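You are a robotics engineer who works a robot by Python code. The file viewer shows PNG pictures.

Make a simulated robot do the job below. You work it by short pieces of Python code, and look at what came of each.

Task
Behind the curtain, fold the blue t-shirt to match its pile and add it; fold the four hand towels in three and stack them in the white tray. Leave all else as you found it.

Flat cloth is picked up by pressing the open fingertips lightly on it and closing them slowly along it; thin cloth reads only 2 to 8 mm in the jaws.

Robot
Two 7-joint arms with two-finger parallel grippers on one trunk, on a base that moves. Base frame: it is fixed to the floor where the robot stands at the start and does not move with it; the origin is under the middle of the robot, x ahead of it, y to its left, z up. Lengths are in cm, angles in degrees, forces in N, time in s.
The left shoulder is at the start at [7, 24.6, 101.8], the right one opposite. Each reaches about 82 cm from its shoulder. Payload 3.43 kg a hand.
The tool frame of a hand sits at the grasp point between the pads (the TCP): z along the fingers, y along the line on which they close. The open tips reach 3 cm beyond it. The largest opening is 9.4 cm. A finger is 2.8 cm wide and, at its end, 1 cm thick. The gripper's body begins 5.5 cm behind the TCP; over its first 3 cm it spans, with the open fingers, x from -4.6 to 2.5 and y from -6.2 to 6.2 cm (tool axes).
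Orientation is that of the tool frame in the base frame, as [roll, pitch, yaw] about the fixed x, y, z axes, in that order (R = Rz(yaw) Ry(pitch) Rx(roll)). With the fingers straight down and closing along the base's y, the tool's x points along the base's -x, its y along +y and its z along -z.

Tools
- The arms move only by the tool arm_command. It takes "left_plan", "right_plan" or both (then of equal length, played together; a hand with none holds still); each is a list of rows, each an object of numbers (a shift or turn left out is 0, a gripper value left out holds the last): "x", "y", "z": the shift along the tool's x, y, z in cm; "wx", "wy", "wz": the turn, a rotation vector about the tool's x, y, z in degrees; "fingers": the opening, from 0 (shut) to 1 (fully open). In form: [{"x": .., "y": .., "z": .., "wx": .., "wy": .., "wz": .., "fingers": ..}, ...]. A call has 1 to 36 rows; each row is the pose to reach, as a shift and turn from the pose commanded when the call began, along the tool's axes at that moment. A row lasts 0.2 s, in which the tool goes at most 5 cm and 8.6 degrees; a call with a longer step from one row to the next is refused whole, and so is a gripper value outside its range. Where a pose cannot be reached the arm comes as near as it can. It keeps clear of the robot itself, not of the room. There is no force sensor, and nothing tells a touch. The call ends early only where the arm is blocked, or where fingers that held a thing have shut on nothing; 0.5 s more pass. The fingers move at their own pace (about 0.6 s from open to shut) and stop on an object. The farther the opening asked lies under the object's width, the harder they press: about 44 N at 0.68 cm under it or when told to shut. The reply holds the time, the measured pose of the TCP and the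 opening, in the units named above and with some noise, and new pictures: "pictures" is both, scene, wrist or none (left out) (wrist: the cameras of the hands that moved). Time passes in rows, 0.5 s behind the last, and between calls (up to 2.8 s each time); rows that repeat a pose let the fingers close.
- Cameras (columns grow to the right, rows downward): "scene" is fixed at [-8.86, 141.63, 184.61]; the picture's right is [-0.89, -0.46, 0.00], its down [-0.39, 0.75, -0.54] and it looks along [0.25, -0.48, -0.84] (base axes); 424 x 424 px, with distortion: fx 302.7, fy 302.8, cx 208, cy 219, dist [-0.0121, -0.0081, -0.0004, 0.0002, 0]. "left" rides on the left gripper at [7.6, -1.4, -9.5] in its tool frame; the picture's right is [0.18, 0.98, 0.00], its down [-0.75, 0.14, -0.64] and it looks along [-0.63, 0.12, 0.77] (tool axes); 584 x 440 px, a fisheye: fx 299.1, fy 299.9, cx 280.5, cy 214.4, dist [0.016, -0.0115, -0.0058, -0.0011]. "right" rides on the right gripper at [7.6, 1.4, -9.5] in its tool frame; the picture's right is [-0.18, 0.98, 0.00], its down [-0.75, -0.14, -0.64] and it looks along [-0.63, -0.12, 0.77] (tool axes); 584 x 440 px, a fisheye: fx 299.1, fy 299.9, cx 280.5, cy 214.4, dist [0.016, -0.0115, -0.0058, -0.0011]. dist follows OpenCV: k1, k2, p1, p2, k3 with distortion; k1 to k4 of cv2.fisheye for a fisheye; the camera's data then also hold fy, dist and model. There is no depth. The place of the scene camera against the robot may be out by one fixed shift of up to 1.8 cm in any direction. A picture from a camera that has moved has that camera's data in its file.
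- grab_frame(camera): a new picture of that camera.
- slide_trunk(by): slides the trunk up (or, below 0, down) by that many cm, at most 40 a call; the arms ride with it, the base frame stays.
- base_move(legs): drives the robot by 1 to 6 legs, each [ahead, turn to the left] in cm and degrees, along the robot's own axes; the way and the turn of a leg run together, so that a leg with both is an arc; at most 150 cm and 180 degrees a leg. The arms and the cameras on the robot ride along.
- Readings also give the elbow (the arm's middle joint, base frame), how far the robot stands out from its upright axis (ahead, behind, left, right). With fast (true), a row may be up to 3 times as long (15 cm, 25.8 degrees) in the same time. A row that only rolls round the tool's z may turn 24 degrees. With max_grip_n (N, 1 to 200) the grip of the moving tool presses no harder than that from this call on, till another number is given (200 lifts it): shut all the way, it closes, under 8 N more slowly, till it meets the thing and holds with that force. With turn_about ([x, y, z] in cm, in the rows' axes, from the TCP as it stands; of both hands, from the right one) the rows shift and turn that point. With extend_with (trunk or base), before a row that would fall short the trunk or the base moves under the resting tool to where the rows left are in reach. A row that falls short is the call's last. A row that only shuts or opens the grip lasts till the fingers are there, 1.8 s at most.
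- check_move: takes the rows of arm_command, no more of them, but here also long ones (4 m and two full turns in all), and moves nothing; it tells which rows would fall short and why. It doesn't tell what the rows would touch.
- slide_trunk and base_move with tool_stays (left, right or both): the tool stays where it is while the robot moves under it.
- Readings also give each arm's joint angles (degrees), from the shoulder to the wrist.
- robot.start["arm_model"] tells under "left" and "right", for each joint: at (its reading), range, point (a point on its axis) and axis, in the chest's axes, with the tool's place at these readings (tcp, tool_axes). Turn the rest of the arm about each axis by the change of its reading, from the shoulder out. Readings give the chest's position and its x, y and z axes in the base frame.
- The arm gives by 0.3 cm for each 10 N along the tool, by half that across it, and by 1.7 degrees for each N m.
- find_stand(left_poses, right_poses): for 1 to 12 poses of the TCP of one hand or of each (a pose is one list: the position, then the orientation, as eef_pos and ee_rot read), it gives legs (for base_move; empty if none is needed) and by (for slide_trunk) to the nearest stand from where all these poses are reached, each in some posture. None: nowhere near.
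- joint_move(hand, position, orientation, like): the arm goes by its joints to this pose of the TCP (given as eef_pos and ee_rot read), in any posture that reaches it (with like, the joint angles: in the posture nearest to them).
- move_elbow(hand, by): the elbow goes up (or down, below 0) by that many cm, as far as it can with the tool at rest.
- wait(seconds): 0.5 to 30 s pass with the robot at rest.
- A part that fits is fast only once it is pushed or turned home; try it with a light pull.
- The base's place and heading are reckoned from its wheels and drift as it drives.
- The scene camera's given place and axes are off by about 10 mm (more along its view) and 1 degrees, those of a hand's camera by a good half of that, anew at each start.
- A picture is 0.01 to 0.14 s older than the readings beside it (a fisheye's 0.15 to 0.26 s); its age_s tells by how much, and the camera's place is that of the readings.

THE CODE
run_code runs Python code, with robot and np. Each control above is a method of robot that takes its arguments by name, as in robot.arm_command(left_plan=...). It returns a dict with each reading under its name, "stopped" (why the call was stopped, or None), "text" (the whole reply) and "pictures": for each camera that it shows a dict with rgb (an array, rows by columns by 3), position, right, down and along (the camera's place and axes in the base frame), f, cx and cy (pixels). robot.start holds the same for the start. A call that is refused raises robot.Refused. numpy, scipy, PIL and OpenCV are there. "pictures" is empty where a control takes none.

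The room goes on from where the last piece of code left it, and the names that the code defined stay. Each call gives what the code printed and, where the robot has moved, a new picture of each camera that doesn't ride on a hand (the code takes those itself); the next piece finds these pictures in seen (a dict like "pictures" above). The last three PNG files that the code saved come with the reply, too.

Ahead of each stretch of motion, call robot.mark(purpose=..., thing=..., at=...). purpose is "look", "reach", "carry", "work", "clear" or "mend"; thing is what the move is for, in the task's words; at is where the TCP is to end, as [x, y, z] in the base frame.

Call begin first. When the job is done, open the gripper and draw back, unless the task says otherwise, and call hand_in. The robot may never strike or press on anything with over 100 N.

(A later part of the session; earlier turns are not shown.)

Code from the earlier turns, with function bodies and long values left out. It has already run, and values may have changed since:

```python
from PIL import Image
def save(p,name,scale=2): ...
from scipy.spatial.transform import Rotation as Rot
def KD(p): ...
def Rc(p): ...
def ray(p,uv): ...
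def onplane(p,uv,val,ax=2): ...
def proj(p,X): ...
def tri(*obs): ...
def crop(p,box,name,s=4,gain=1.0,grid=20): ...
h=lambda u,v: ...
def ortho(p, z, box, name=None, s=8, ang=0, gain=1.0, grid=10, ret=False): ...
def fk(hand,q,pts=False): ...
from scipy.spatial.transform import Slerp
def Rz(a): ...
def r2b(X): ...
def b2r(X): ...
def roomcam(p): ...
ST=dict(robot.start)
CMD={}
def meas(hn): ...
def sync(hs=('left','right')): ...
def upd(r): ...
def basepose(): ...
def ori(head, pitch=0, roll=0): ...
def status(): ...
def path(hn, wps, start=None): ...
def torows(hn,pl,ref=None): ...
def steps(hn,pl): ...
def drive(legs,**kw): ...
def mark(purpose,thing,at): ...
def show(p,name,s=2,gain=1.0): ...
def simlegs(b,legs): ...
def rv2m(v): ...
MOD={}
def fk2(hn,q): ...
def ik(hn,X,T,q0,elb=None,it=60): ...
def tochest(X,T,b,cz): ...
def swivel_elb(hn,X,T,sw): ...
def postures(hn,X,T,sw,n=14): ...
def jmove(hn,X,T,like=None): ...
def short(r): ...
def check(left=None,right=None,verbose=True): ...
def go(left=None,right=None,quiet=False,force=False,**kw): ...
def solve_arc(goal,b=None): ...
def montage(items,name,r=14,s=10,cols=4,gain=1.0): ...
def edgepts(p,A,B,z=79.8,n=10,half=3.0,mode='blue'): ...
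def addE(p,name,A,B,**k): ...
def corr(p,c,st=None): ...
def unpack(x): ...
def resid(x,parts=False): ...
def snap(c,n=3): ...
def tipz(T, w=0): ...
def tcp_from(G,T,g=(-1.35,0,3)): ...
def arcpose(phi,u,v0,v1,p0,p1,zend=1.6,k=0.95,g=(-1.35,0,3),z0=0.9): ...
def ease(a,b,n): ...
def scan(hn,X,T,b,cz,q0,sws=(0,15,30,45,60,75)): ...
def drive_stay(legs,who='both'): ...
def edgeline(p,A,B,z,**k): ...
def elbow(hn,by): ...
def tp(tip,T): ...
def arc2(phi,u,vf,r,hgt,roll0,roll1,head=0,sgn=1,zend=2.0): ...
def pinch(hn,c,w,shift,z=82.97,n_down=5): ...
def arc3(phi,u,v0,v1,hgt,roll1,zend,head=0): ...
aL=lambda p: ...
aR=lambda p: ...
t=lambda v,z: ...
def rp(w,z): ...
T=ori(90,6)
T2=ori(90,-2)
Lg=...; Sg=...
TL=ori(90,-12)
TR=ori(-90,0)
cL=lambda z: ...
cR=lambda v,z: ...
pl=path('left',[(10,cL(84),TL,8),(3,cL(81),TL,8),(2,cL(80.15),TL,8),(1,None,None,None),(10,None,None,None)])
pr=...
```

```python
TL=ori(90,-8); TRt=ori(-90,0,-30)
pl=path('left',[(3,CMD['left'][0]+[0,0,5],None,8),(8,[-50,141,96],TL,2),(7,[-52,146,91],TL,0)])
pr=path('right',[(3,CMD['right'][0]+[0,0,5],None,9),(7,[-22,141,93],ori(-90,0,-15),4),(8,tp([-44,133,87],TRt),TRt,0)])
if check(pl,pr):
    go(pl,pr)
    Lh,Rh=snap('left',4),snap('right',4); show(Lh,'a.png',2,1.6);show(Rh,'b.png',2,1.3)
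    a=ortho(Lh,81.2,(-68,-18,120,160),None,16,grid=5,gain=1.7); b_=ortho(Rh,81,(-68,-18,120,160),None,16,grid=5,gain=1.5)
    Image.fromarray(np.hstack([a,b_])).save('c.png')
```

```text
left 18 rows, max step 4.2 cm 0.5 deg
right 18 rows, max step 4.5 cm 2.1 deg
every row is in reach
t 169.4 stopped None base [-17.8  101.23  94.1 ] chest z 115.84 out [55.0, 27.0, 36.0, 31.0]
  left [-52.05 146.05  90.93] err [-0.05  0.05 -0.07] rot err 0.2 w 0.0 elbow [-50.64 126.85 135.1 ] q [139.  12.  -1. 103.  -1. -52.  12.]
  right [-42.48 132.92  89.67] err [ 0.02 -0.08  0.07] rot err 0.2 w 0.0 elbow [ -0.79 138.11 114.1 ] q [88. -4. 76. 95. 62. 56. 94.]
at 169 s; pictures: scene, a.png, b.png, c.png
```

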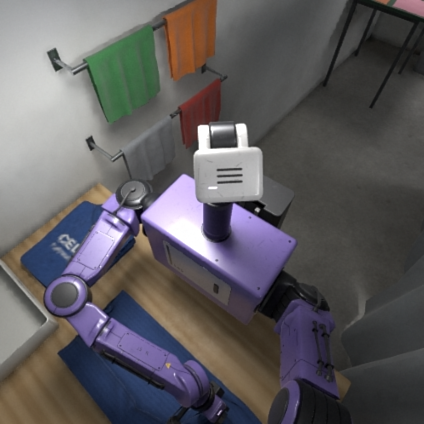

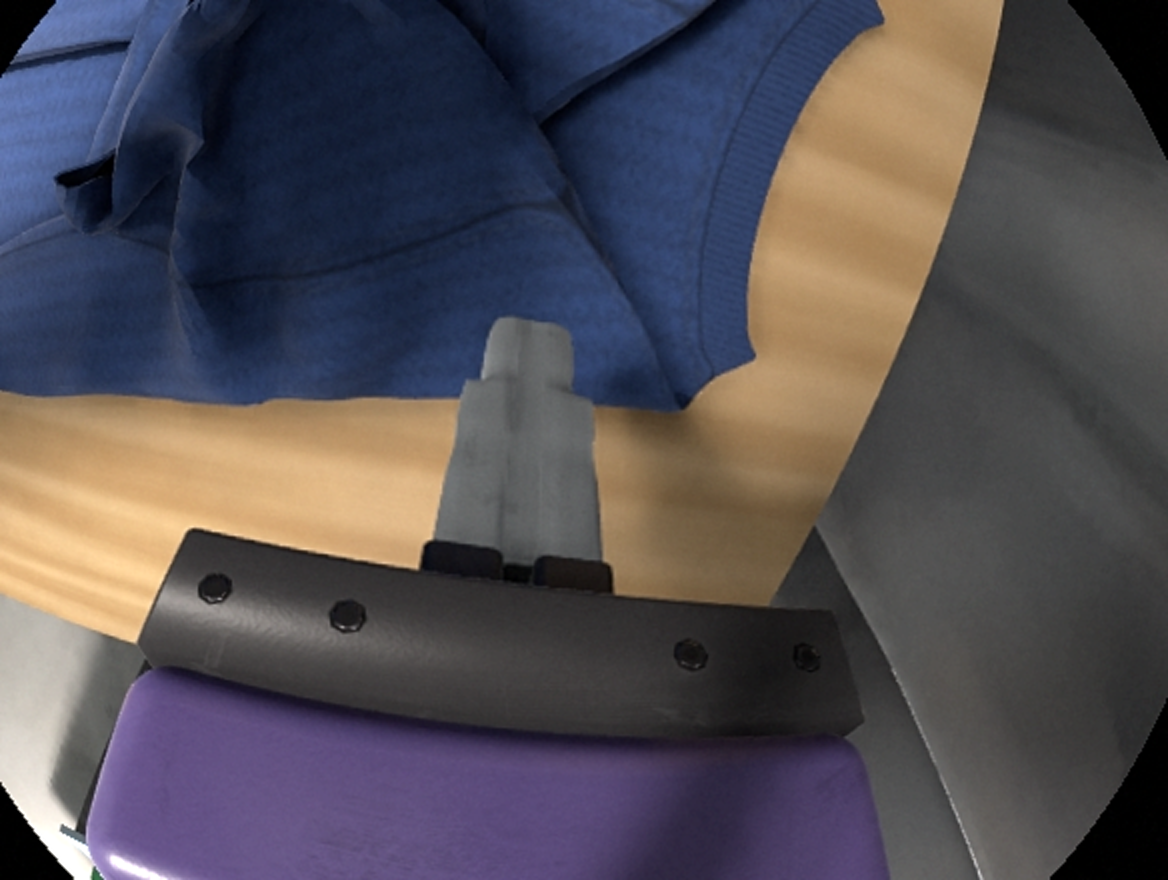

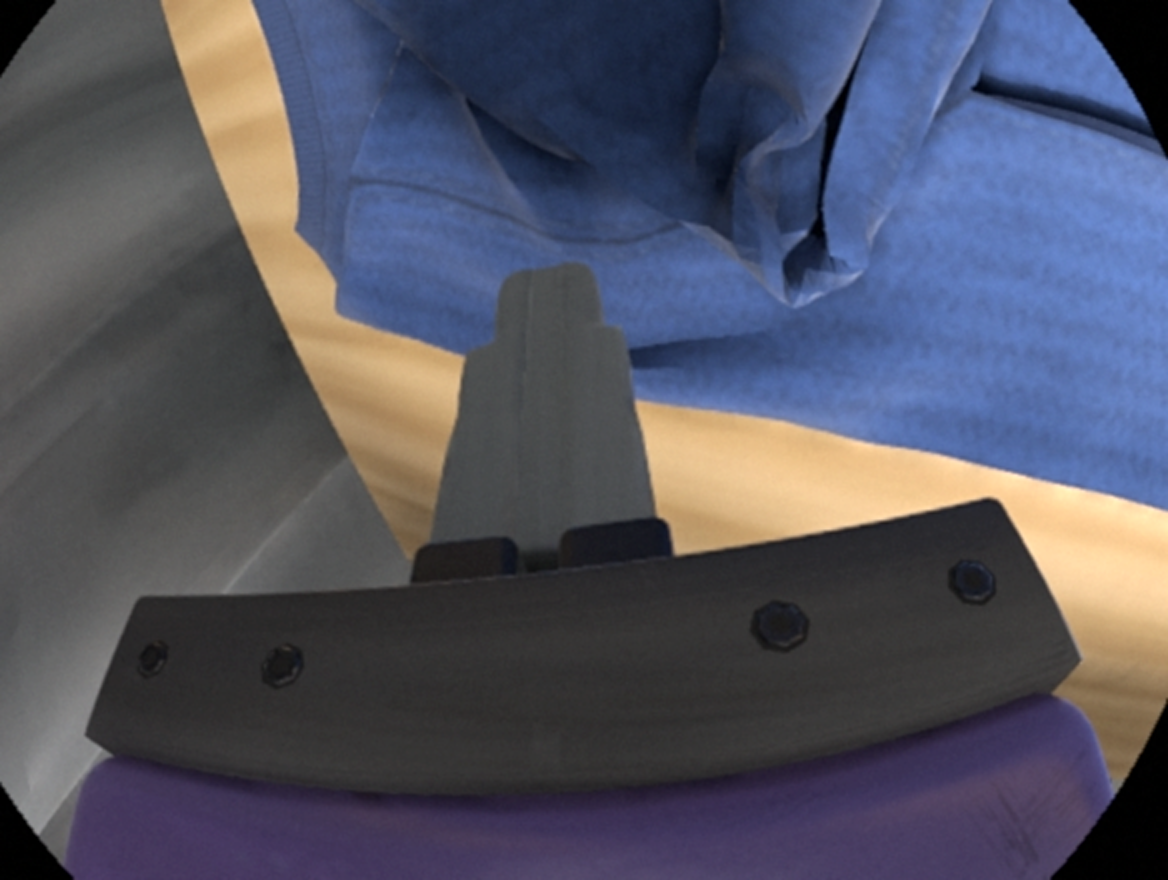

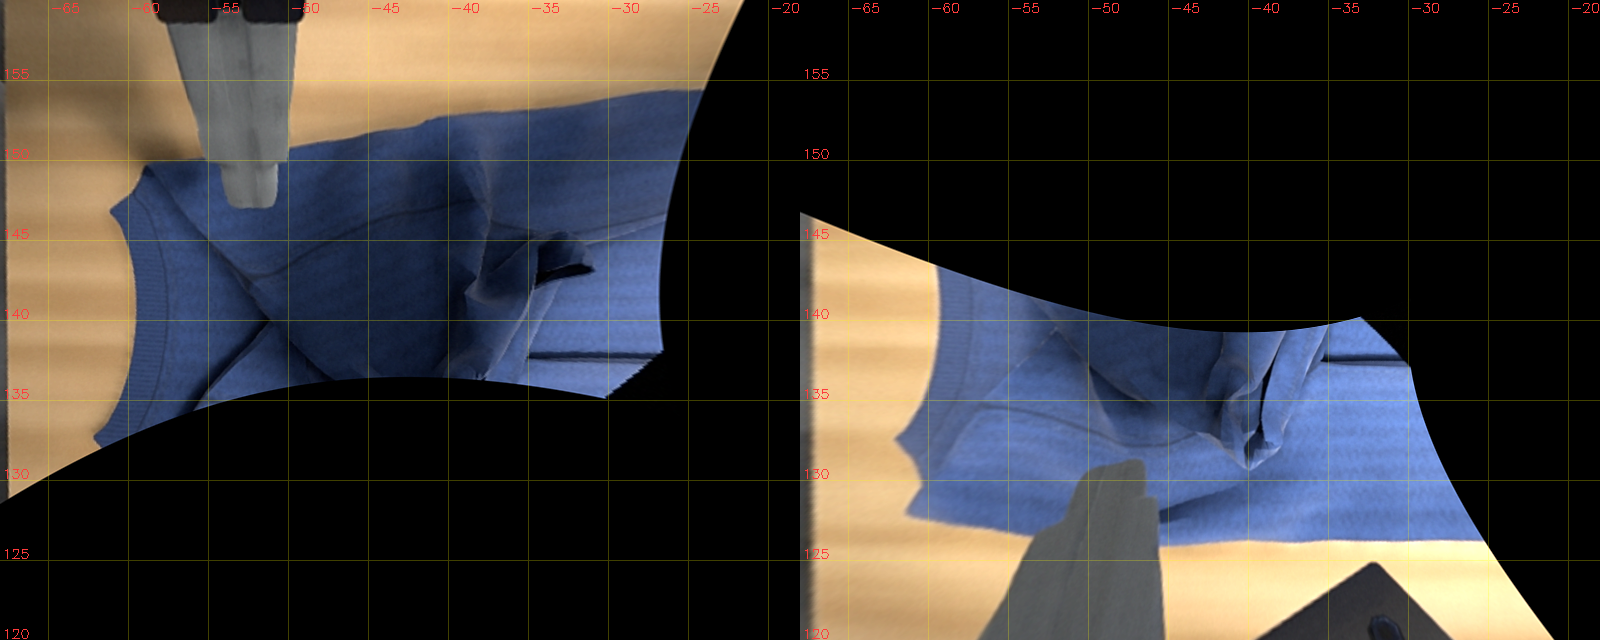

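```python
TL=ori(90,0); TRt=ori(-90,0,-34); dz=tipz(TRt)-(-3*TRt[2,2])
cl=lambda v,z:np.array([-53.3,v,z+3]); cr=lambda v,z:tp([-53,v,z+dz],TRt)
pl=path('left',[(5,cl(146,83),TL,0),(2,cl(146,81),TL,0),(2,cl(146,80.33),TL,0),(1,None,None,0),(10,cl(152.8,80.33),TL,0),(3,cl(152.8,85),TL,0)])
pr=path('right',[(5,cr(132.2,83),TRt,0),(2,cr(132.2,81),TRt,0),(2,cr(132.2,80.33),TRt,0),(1,None,None,0),(10,cr(128.8,80.33),TRt,0),(3,cr(128.8,85),TRt,0)])
if check(pl,pr):
    go(pl,pr)
    pl=path('left',[(4,[-53,150,95],None,2),(9,[-38,138,102],ori(88,-16),4)])
    pr=path('right',[(6,[-27,137,94],ori(-90,0,-17),2),(7,[-3,147,96],ori(-90),4)])
    if check(pl,pr):
        mark('reach','blue t-shirt',[3,131,83.5])
        go(pl,pr)
        Lg,Rg,Sg=snap('left',5),snap('right',4),snap('scene',4); show(Lg,'a.png',2,1.6);show(Rg,'b.png',2,1.3)
        a=ortho(Lg,81.2,(-68,17,118,160),None,15,grid=5,gain=1.6); b_=ortho(Rg,80.7,(-68,17,118,160),None,15,grid=5,gain=1.3)
        Image.fromarray(np.vstack([a,b_])).save('c.png')
```

```text
left 23 rows, max step 2.1 cm 1.6 deg
right 23 rows, max step 2.9 cm 0.8 deg
every row is in reach
t 174.6 stopped None base [-17.8  101.23  94.1 ] chest z 115.78 out [59.0, 27.0, 38.0, 32.0]
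  left [-53.42 152.86  87.95] err [-0.12  0.06 -0.05] rot err 0.3 w 0.0 elbow [-51.89 129.54 131.  ] q [129.  15.   2.  90.  -4. -46.  10.]
  right [-51.36 128.76  87.91] err [-0.04 -0.04  0.09] rot err 0.1 w 0.0 elbow [ -8.6  134.63 111.5 ] q [ 82. -21.  75.  79.  59.  52.  98.]
left 13 rows, max step 3.2 cm 1.8 deg
right 13 rows, max step 4.7 cm 2.8 deg
every row is in reach
t 177.8 stopped None base [-17.79 101.23  94.1 ] chest z 115.8 out [55.0, 27.0, 31.0, 52.0]
  left [-38.1  138.03 101.98] err [-0.1   0.03 -0.02] rot err 0.4 w 3.99 elbow [-44.49 118.65 142.2 ] q [161.   3.  14. 118.  13. -70.  31.]
  right [ -3.   146.97  96.04] err [-0.   -0.03  0.04] rot err 0.4 w 3.99 elbow [ 25.13 130.58 123.6 ] q [116.  50.  60. 116.  76.  88.  39.]
at 178 s; pictures: scene, a.png, b.png, c.png
```

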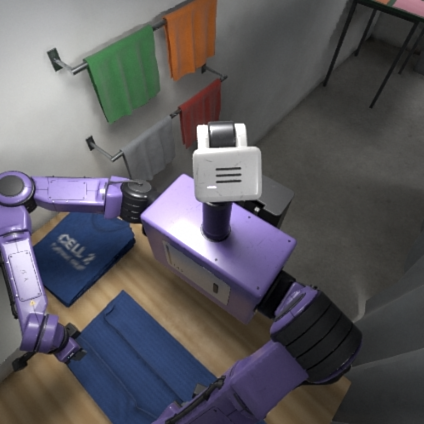

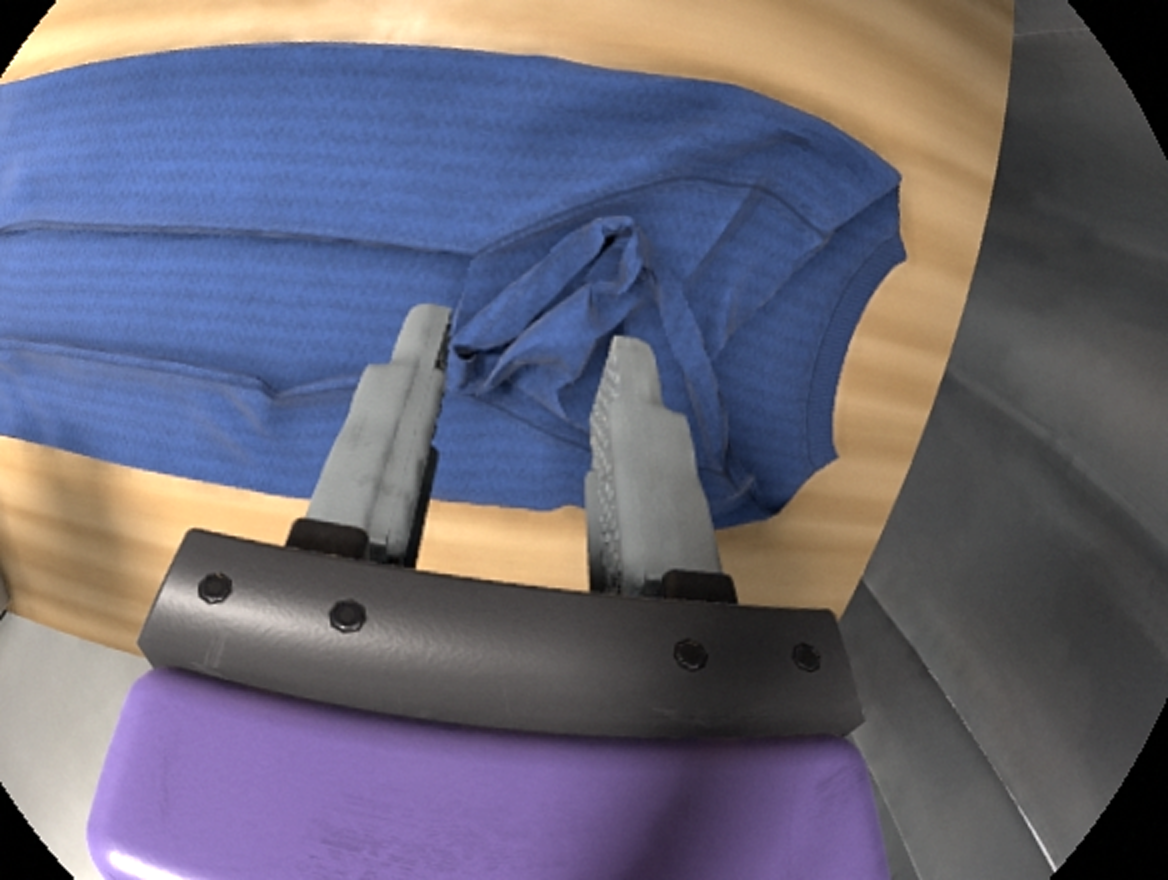

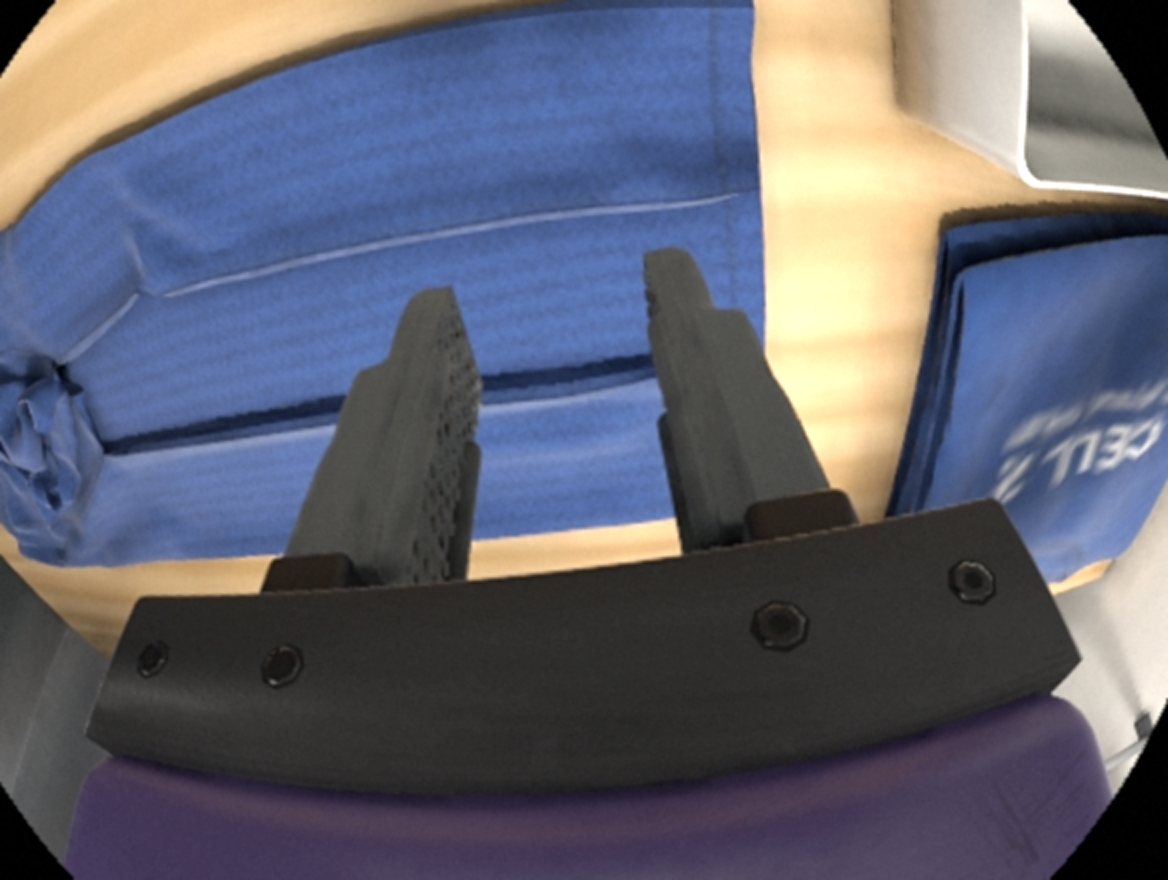

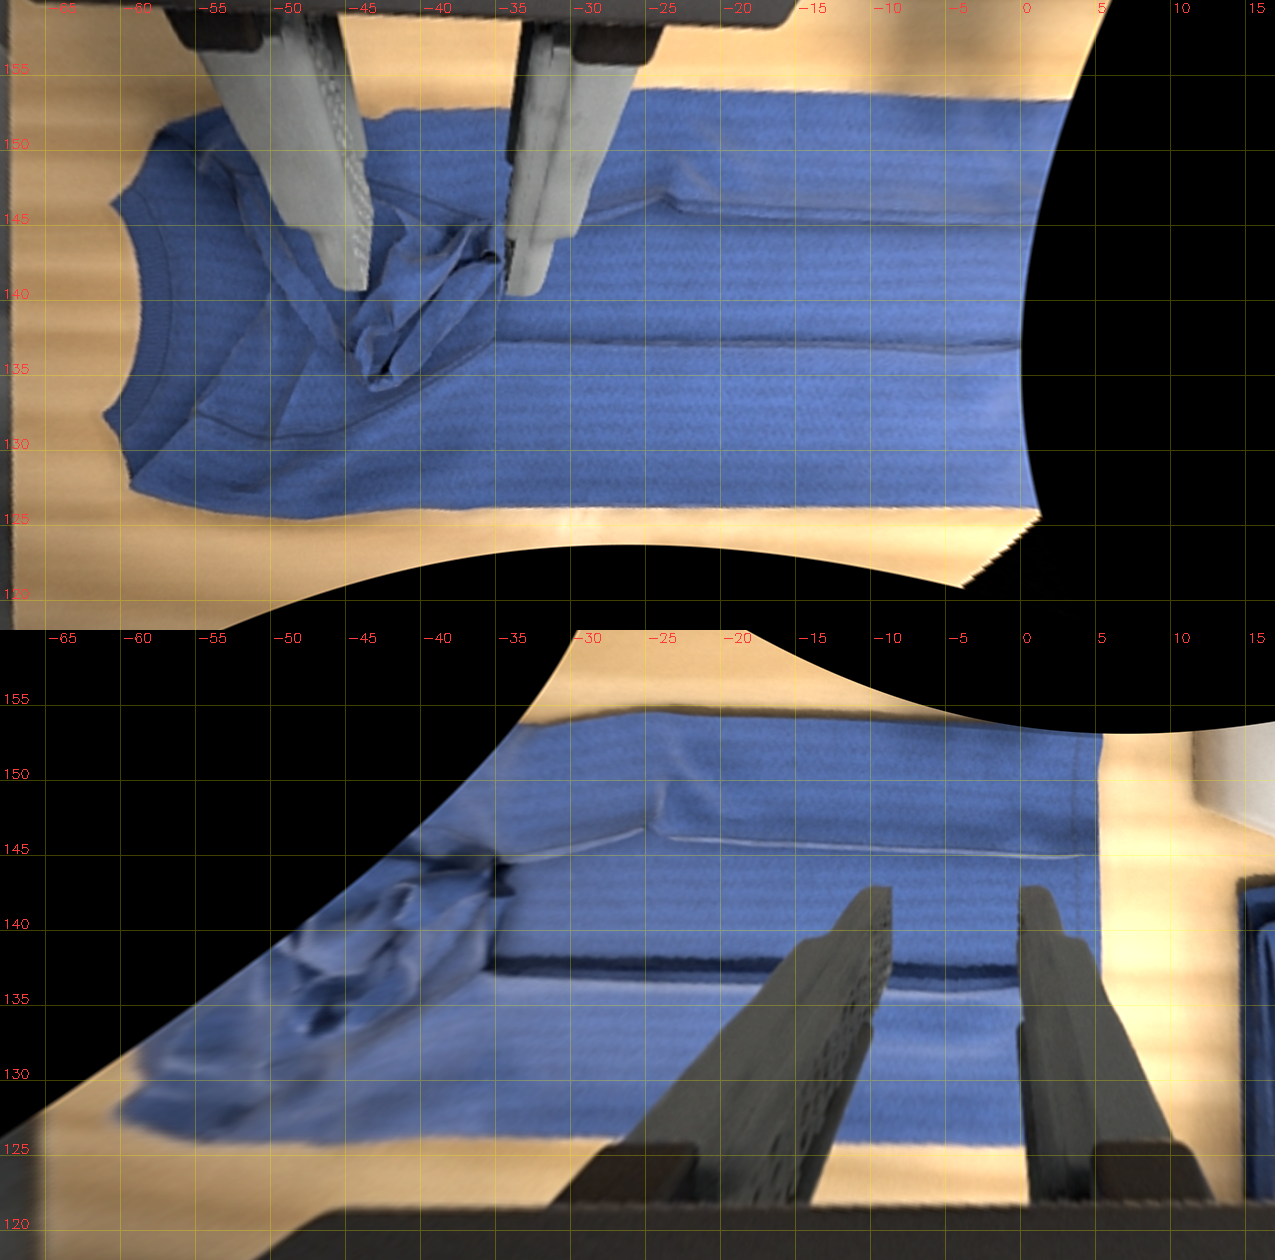

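```python
def ikf(hn,X,T,q0,it=40):
    q=np.array(q0,float); lim=MOD[hn][4]
    for k in range(it):
        x,t,PP,AA=fk2(hn,q); e=np.r_[X-x,20*Rot.from_matrix(T@t.T).as_rotvec()]
        J=np.r_[np.cross(AA,x-PP).T,20*AA.T]; dq=J.T@np.linalg.solve(J@J.T+0.5*np.eye(6),e)
        g=np.clip(lim[:,0]+18-q,0,None)-np.clip(q-(lim[:,1]-18),0,None); g[3]=0
        if k<it-8: dq+=(np.eye(7)-np.linalg.pinv(J)@J)@np.radians(g)*.3
        if np.linalg.norm(e)<.02 and (np.abs(g).max()<1e-6 or k>=it-8): break
        dq=np.degrees(dq); dq*=min(1,15/np.abs(dq).max()); q=np.clip(q+dq,lim[:,0]+1,lim[:,1]-1)
    x,t,PP,AA=fk2(hn,q); return q,np.linalg.norm(np.r_[X-x,20*Rot.from_matrix(T@t.T).as_rotvec()]),PP
def follow(hn,seq,q0=None,pr=True):
    # seq: list of (pos,R,stand,chest z), interpolated
    q=np.array(ST[hn+'_joint angles'] if q0 is None else q0,float); x,t,_,_=fk2(hn,q); out=[]
    for X,T,b,cz in seq:
        Xc,Tc=tochest(X,T,b,cz); sl=Slerp([0,1],Rot.from_matrix(np.array([t,Tc]))); n=max(2,int(np.linalg.norm(Xc-x)/5),int(np.degrees(Rot.from_matrix(t.T@Tc).magnitude())/12)); em=0
        for f in np.arange(1,n+1)/n:
            q,e,PP=ikf(hn,x+(Xc-x)*f,sl(f).as_matrix(),q); em=max(em,e)
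        x,t=Xc,Tc; E=Rz(b[2])@PP[3]+[b[0],b[1],cz]; out.append((q,e,E))
        if pr: print(' ',hn[0],np.array(X).round(0),'hd %.0f'%b[2],'q',q.round(0),'e %.1f/%.1f'%(e,em),'elb',E.round(0))
    return out
def foldseq(v,head,b1,b2,tilt_end=0,sw=-30):
    s=[]
    for u,z,b,tl in((2.4,83.5,b1,0),(-8,100,b1,0),(sw,108,b1,0),(sw,108,b2,0),(-50,100,b2,tilt_end/2),(-57.7,86,b2,tilt_end)):
        s.append(([u,v,z],Rot.from_euler('y',tl,degrees=True).as_matrix()@ori(head),b,115.8))
    return s
print('A: left near, right far')
b1,b2=(-17.8,101.2,82),(-17.8,101.2,126)
follow('left',foldseq(130.3,90,b1,b2)); follow('right',foldseq(149,-90,b1,b2,18))
print('B: left far, right near')
b1,b2=(-17.8,101.2,80),(-17.8,101.2,120)
follow('left',foldseq(149,90,b1,b2,0,-25)); follow('right',foldseq(130.3,-90,b1,b2,0,-25));
```

```text
A: left near, right far
  l [  2. 130.  84.] hd 82 q [ 93. -15.  66.  87. -64. -77. 130.] e 0.0/0.0 elb [-27. 137. 116.]
  l [ -8. 130. 100.] hd 82 q [113.  10.  80. 116. -45. -90. 136.] e 0.0/0.0 elb [-40. 139. 127.]
  l [-30. 130. 108.] hd 82 q [ 128.   62.   81.  143.  -24. -110.  125.] e 1.8/1.8 elb [-63. 128. 125.]
  l [-30. 130. 108.] hd 126 q [ 114.    9.   91.  109.  -33. -105.   97.] e 0.0/0.0 elb [-59. 113. 128.]
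  l [-50. 130. 100.] hd 126 q [  99.   39.   86.  115.  -49. -108.   74.] e 0.0/0.0 elb [-69. 103. 119.]
  l [-58. 130.  86.] hd 126 q [ 80.  45.  84. 106. -72. -95.  55.] e 0.0/0.0 elb [-70. 100. 112.]
  r [  2. 149.  84.] hd 82 q [98. 32. 59. 95. 74. 73. 32.] e 0.0/0.0 elb [ 24. 129. 118.]
  r [ -8 149 100] hd 82 q [113.  20.  69.  94.  83.  92.  32.] e 0.0/0.0 elb [ 19. 130. 126.]
  r [-30 149 108] hd 82 q [112. -21.  81.  50.  81. 111.  25.] e 0.0/0.0 elb [ -2. 131. 125.]
  r [-30 149 108] hd 126 q [118.  50.  76. 110.  73. 112.  57.] e 0.0/0.0 elb [  4. 148. 125.]
  r [-50 149 100] hd 126 q [100.  18.  81.  76.  73.  92.  65.] e 0.0/0.0 elb [-14. 148. 120.]
  r [-58. 149.  86.] hd 126 q [81.  5. 82. 55. 70. 71. 67.] e 0.0/0.0 elb [-19. 144. 111.]
B: left far, right near
  l [  2. 149.  84.] hd 80 q [ 92. -14.  59.  55. -47. -78.  96.] e 0.0/0.0 elb [-27. 138. 115.]
  l [ -8 149 100] hd 80 q [116.  11.  65.  87. -37. -87. 102.] e 0.0/0.0 elb [-39. 139. 127.]
  l [-25 149 108] hd 80 q [131.  42.  61. 108. -31. -99.  97.] e 0.0/0.0 elb [-55. 134. 130.]
  l [-25 149 108] hd 120 q [ 112.  -17.   82.   56.  -29. -110.   77.] e 0.0/0.0 elb [-45. 122. 125.]
  l [-50 149 100] hd 120 q [ 100.   15.   80.   70.  -45. -105.   57.] e 0.0/0.0 elb [-61. 117. 120.]
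  l [-58. 149.  86.] hd 120 q [ 85.  17.  78.  60. -60. -91.  39.] e 0.0/0.0 elb [-62. 117. 113.]
  r [  2. 130.  84.] hd 80 q [103.  46.  50. 134.  54.  73.  58.] e 0.0/0.0 elb [ 30. 122. 119.]
  r [ -8. 130. 100.] hd 80 q [115.  32.  76. 132.  80.  90.  59.] e 0.0/0.0 elb [ 24. 125. 126.]
  r [-25. 130. 108.] hd 80 q [120.  -1.  89. 103.  88.  99.  62.] e 0.0/0.0 elb [  8. 129. 130.]
  r [-25. 130. 108.] hd 120 q [122.  42.  86. 135.  87. 103.  89.] e 0.0/0.0 elb [  5. 145. 128.]
  r [-50. 130. 100.] hd 120 q [108.  -5.  78.  81.  82.  95.  84.] e 0.0/0.0 elb [-18. 140. 124.]
  r [-58. 130.  86.] hd 120 q [ 80. -22.  81.  47.  58.  96.  72.] e 2.0/2.0 elb [-24. 135. 111.]
at 178 s; pictures: none, as the robot has not moved
```

```python
drive([[0,-12]])
TL=ori(90);TR=ori(-90)
pl=path('left',[(7,[-10,131,96],ori(88,-4),3.8),(7,[2.4,130.3,87.5],TL,3.8)])
pr=path('right',[(14,[2.4,149.2,87.5],TR,3.8)])
if check(pl,pr):
    go(pl,pr)
    Lh,Rh=snap('left',4),snap('right',4); show(Lh,'a.png',2,1.4);show(Rh,'b.png',2,1.3)
    a=ortho(Lh,80.5,(-12,16,120,160),None,20,grid=5,gain=1.4); b_=ortho(Rh,80.5,(-12,16,120,160),None,20,grid=5,gain=1.3)
    Image.fromarray(np.hstack([a,b_])).save('c.png')
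```

```text
t 179.4 stopped None base [-17.91 101.44  82.6 ] chest z 115.8 out [55.0, 27.0, 31.0, 52.0]
  left [-30.16 141.32 101.97] err [0. 0. 0.] rot err 0.0 w 3.99 elbow [-40.54 123.69 142.2 ] q [161.   3.  15. 118.  13. -70.  31.]
  right [  6.06 142.98  95.98] err [0. 0. 0.] rot err 0.0 w 3.99 elbow [ 30.2 121.3 123.7] q [116.  49.  60. 116.  75.  88.  39.]
left 14 rows, max step 4.1 cm 2.4 deg
right 14 rows, max step 0.8 cm 0.8 deg
every row is in reach
t 184.4 stopped None base [-17.92 101.44  82.6 ] chest z 115.77 out [61.0, 27.0, 31.0, 46.0]
  left [  2.36 130.3   87.48] err [-0.04 -0.   -0.02] rot err 0.2 w 3.99 elbow [-27.98 137.04 119.1 ] q [ 99. -14.  69.  90. -58. -79. 130.]
  right [  2.39 149.23  87.51] err [-0.01  0.03  0.01] rot err 0.2 w 3.7 elbow [ 24.61 128.   119.8 ] q [102.  34.  60.  98.  76.  78.  30.]
at 184 s; pictures: scene, a.png, b.png, c.png
```

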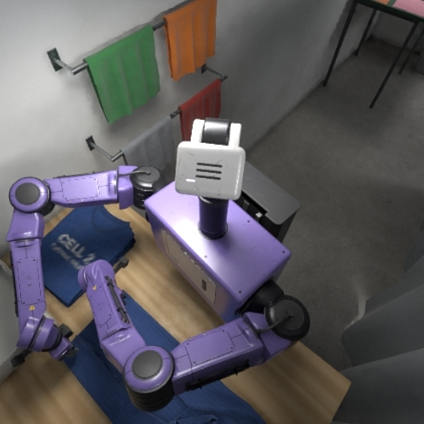

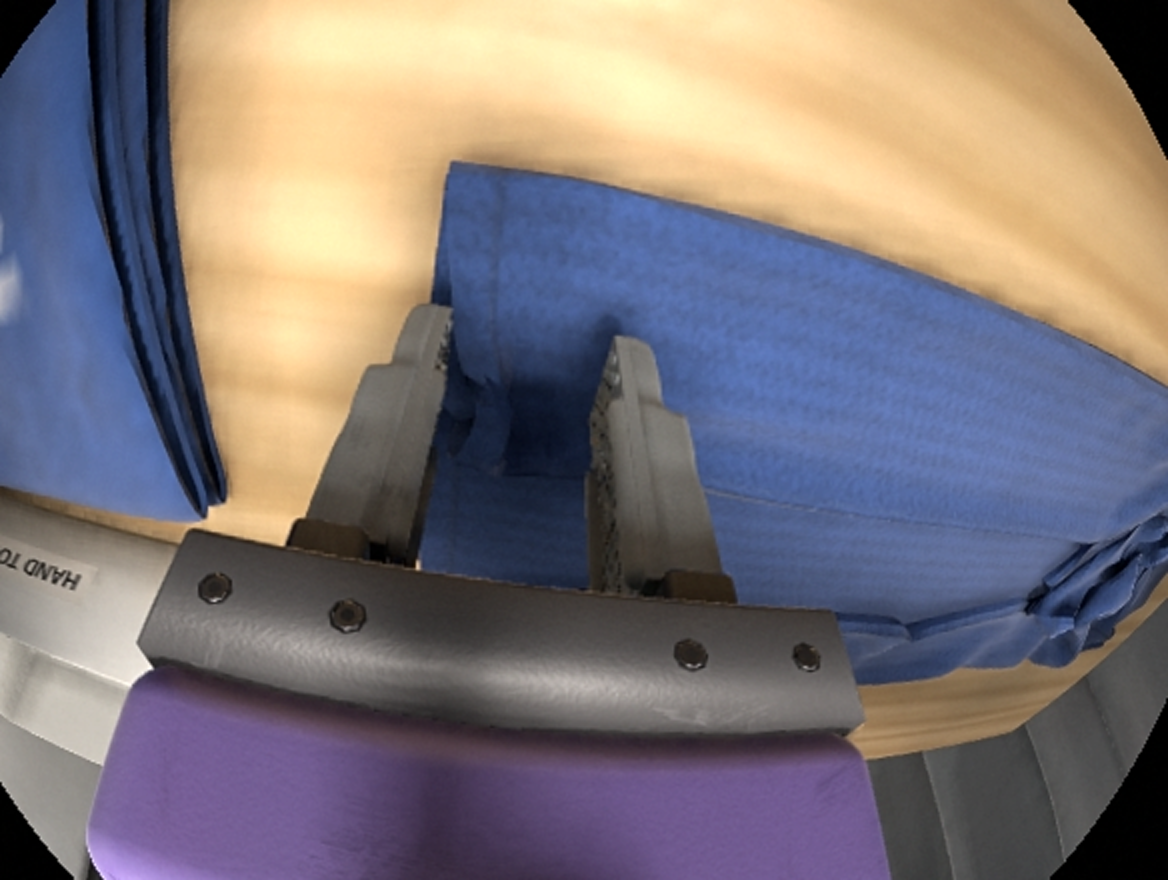

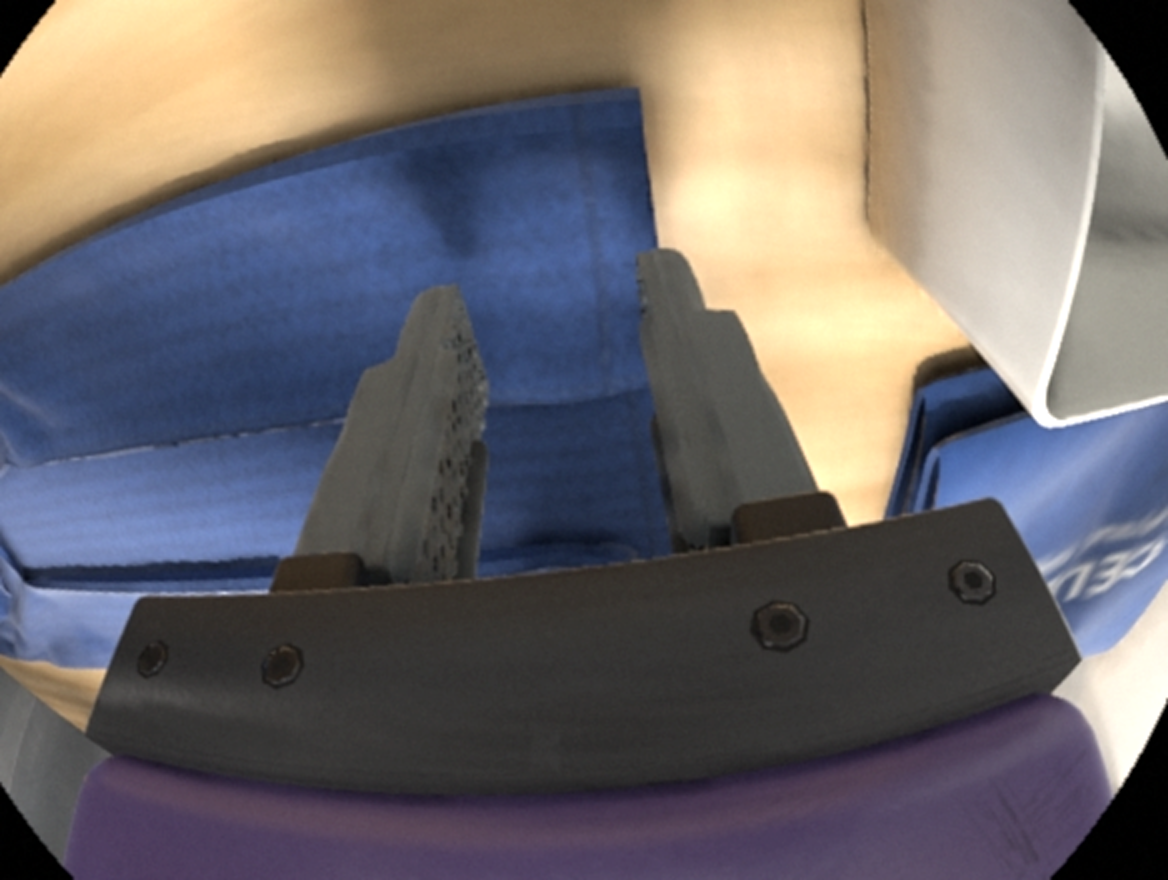

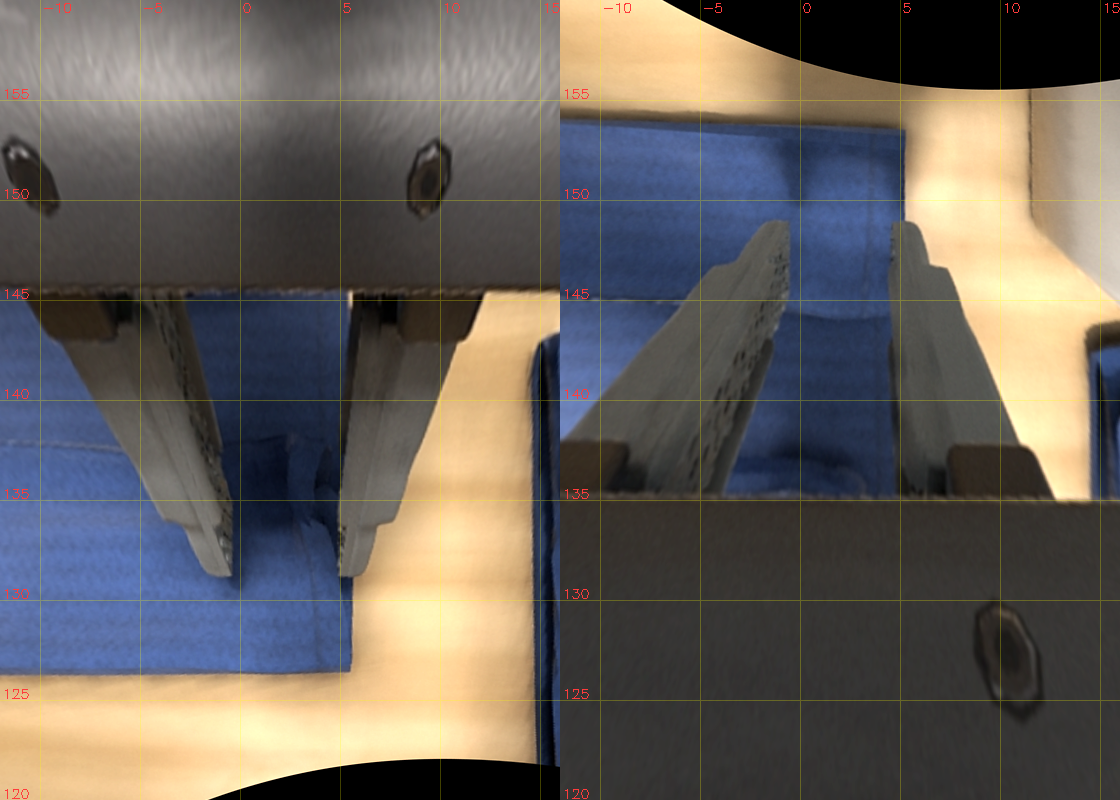

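```python
pl=pinch('left',(2.0,130.3),3.9,(-1.6,0),z=83.22,n_down=6); pr=pinch('right',(2.2,149.2),3.9,(-1.6,0),z=83.22,n_down=6)
go(pl,pr)
def fold3(phi,v,head,tilt=0):
    f=phi/180; a=np.radians(phi); T=Rot.from_euler('y',tilt*max(0,(phi-100)/80),degrees=True).as_matrix()@ori(head)
    return [tp([-28.3+28.8*np.cos(a),v,80.3+2.4*f+23.5*np.sin(a)],T),T,0]
phs=ease(0,35,6); mark('work','blue t-shirt',[-57,139,86])
go([fold3(p,130.3,90) for p in phs],[fold3(p,149.2,-90) for p in phs])
Lh,Rh=snap('left',4),snap('right',4); show(Lh,'a.png',2,1.4);show(Rh,'b.png',2,1.3)
```

```text
t 193.4 stopped None base [-17.91 101.44  82.6 ] chest z 115.83 out [60.0, 27.0, 31.0, 45.0]
  left [  0.48 130.3   83.5 ] err [0.08 0.   0.24] rot err 0.5 w 0.82 elbow [-28.82 137.56 117.6 ] q [ 96. -13.  64.  92. -64. -73. 130.]
  right [  0.59 149.22  83.53] err [-0.01  0.02  0.27] rot err 0.3 w 0.49 elbow [ 23.06 129.37 117.6 ] q [97. 30. 60. 95. 74. 74. 34.]
t 195.2 stopped None base [-17.92 101.44  82.6 ] chest z 115.76 out [60.0, 27.0, 31.0, 42.0]
  left [ -4.84 130.34  97.28] err [-0.13  0.04  0.03] rot err 0.2 w 0.79 elbow [-36.14 138.09 126.1 ] q [112.   2.  76. 109. -48. -84. 133.]
  right [ -4.76 149.17  97.29] err [-0.05 -0.03  0.04] rot err 0.1 w 0.46 elbow [ 21.04 129.21 124.4 ] q [111.  26.  67.  97.  81.  89.  31.]
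at 195 s; pictures: scene, a.png, b.png
```

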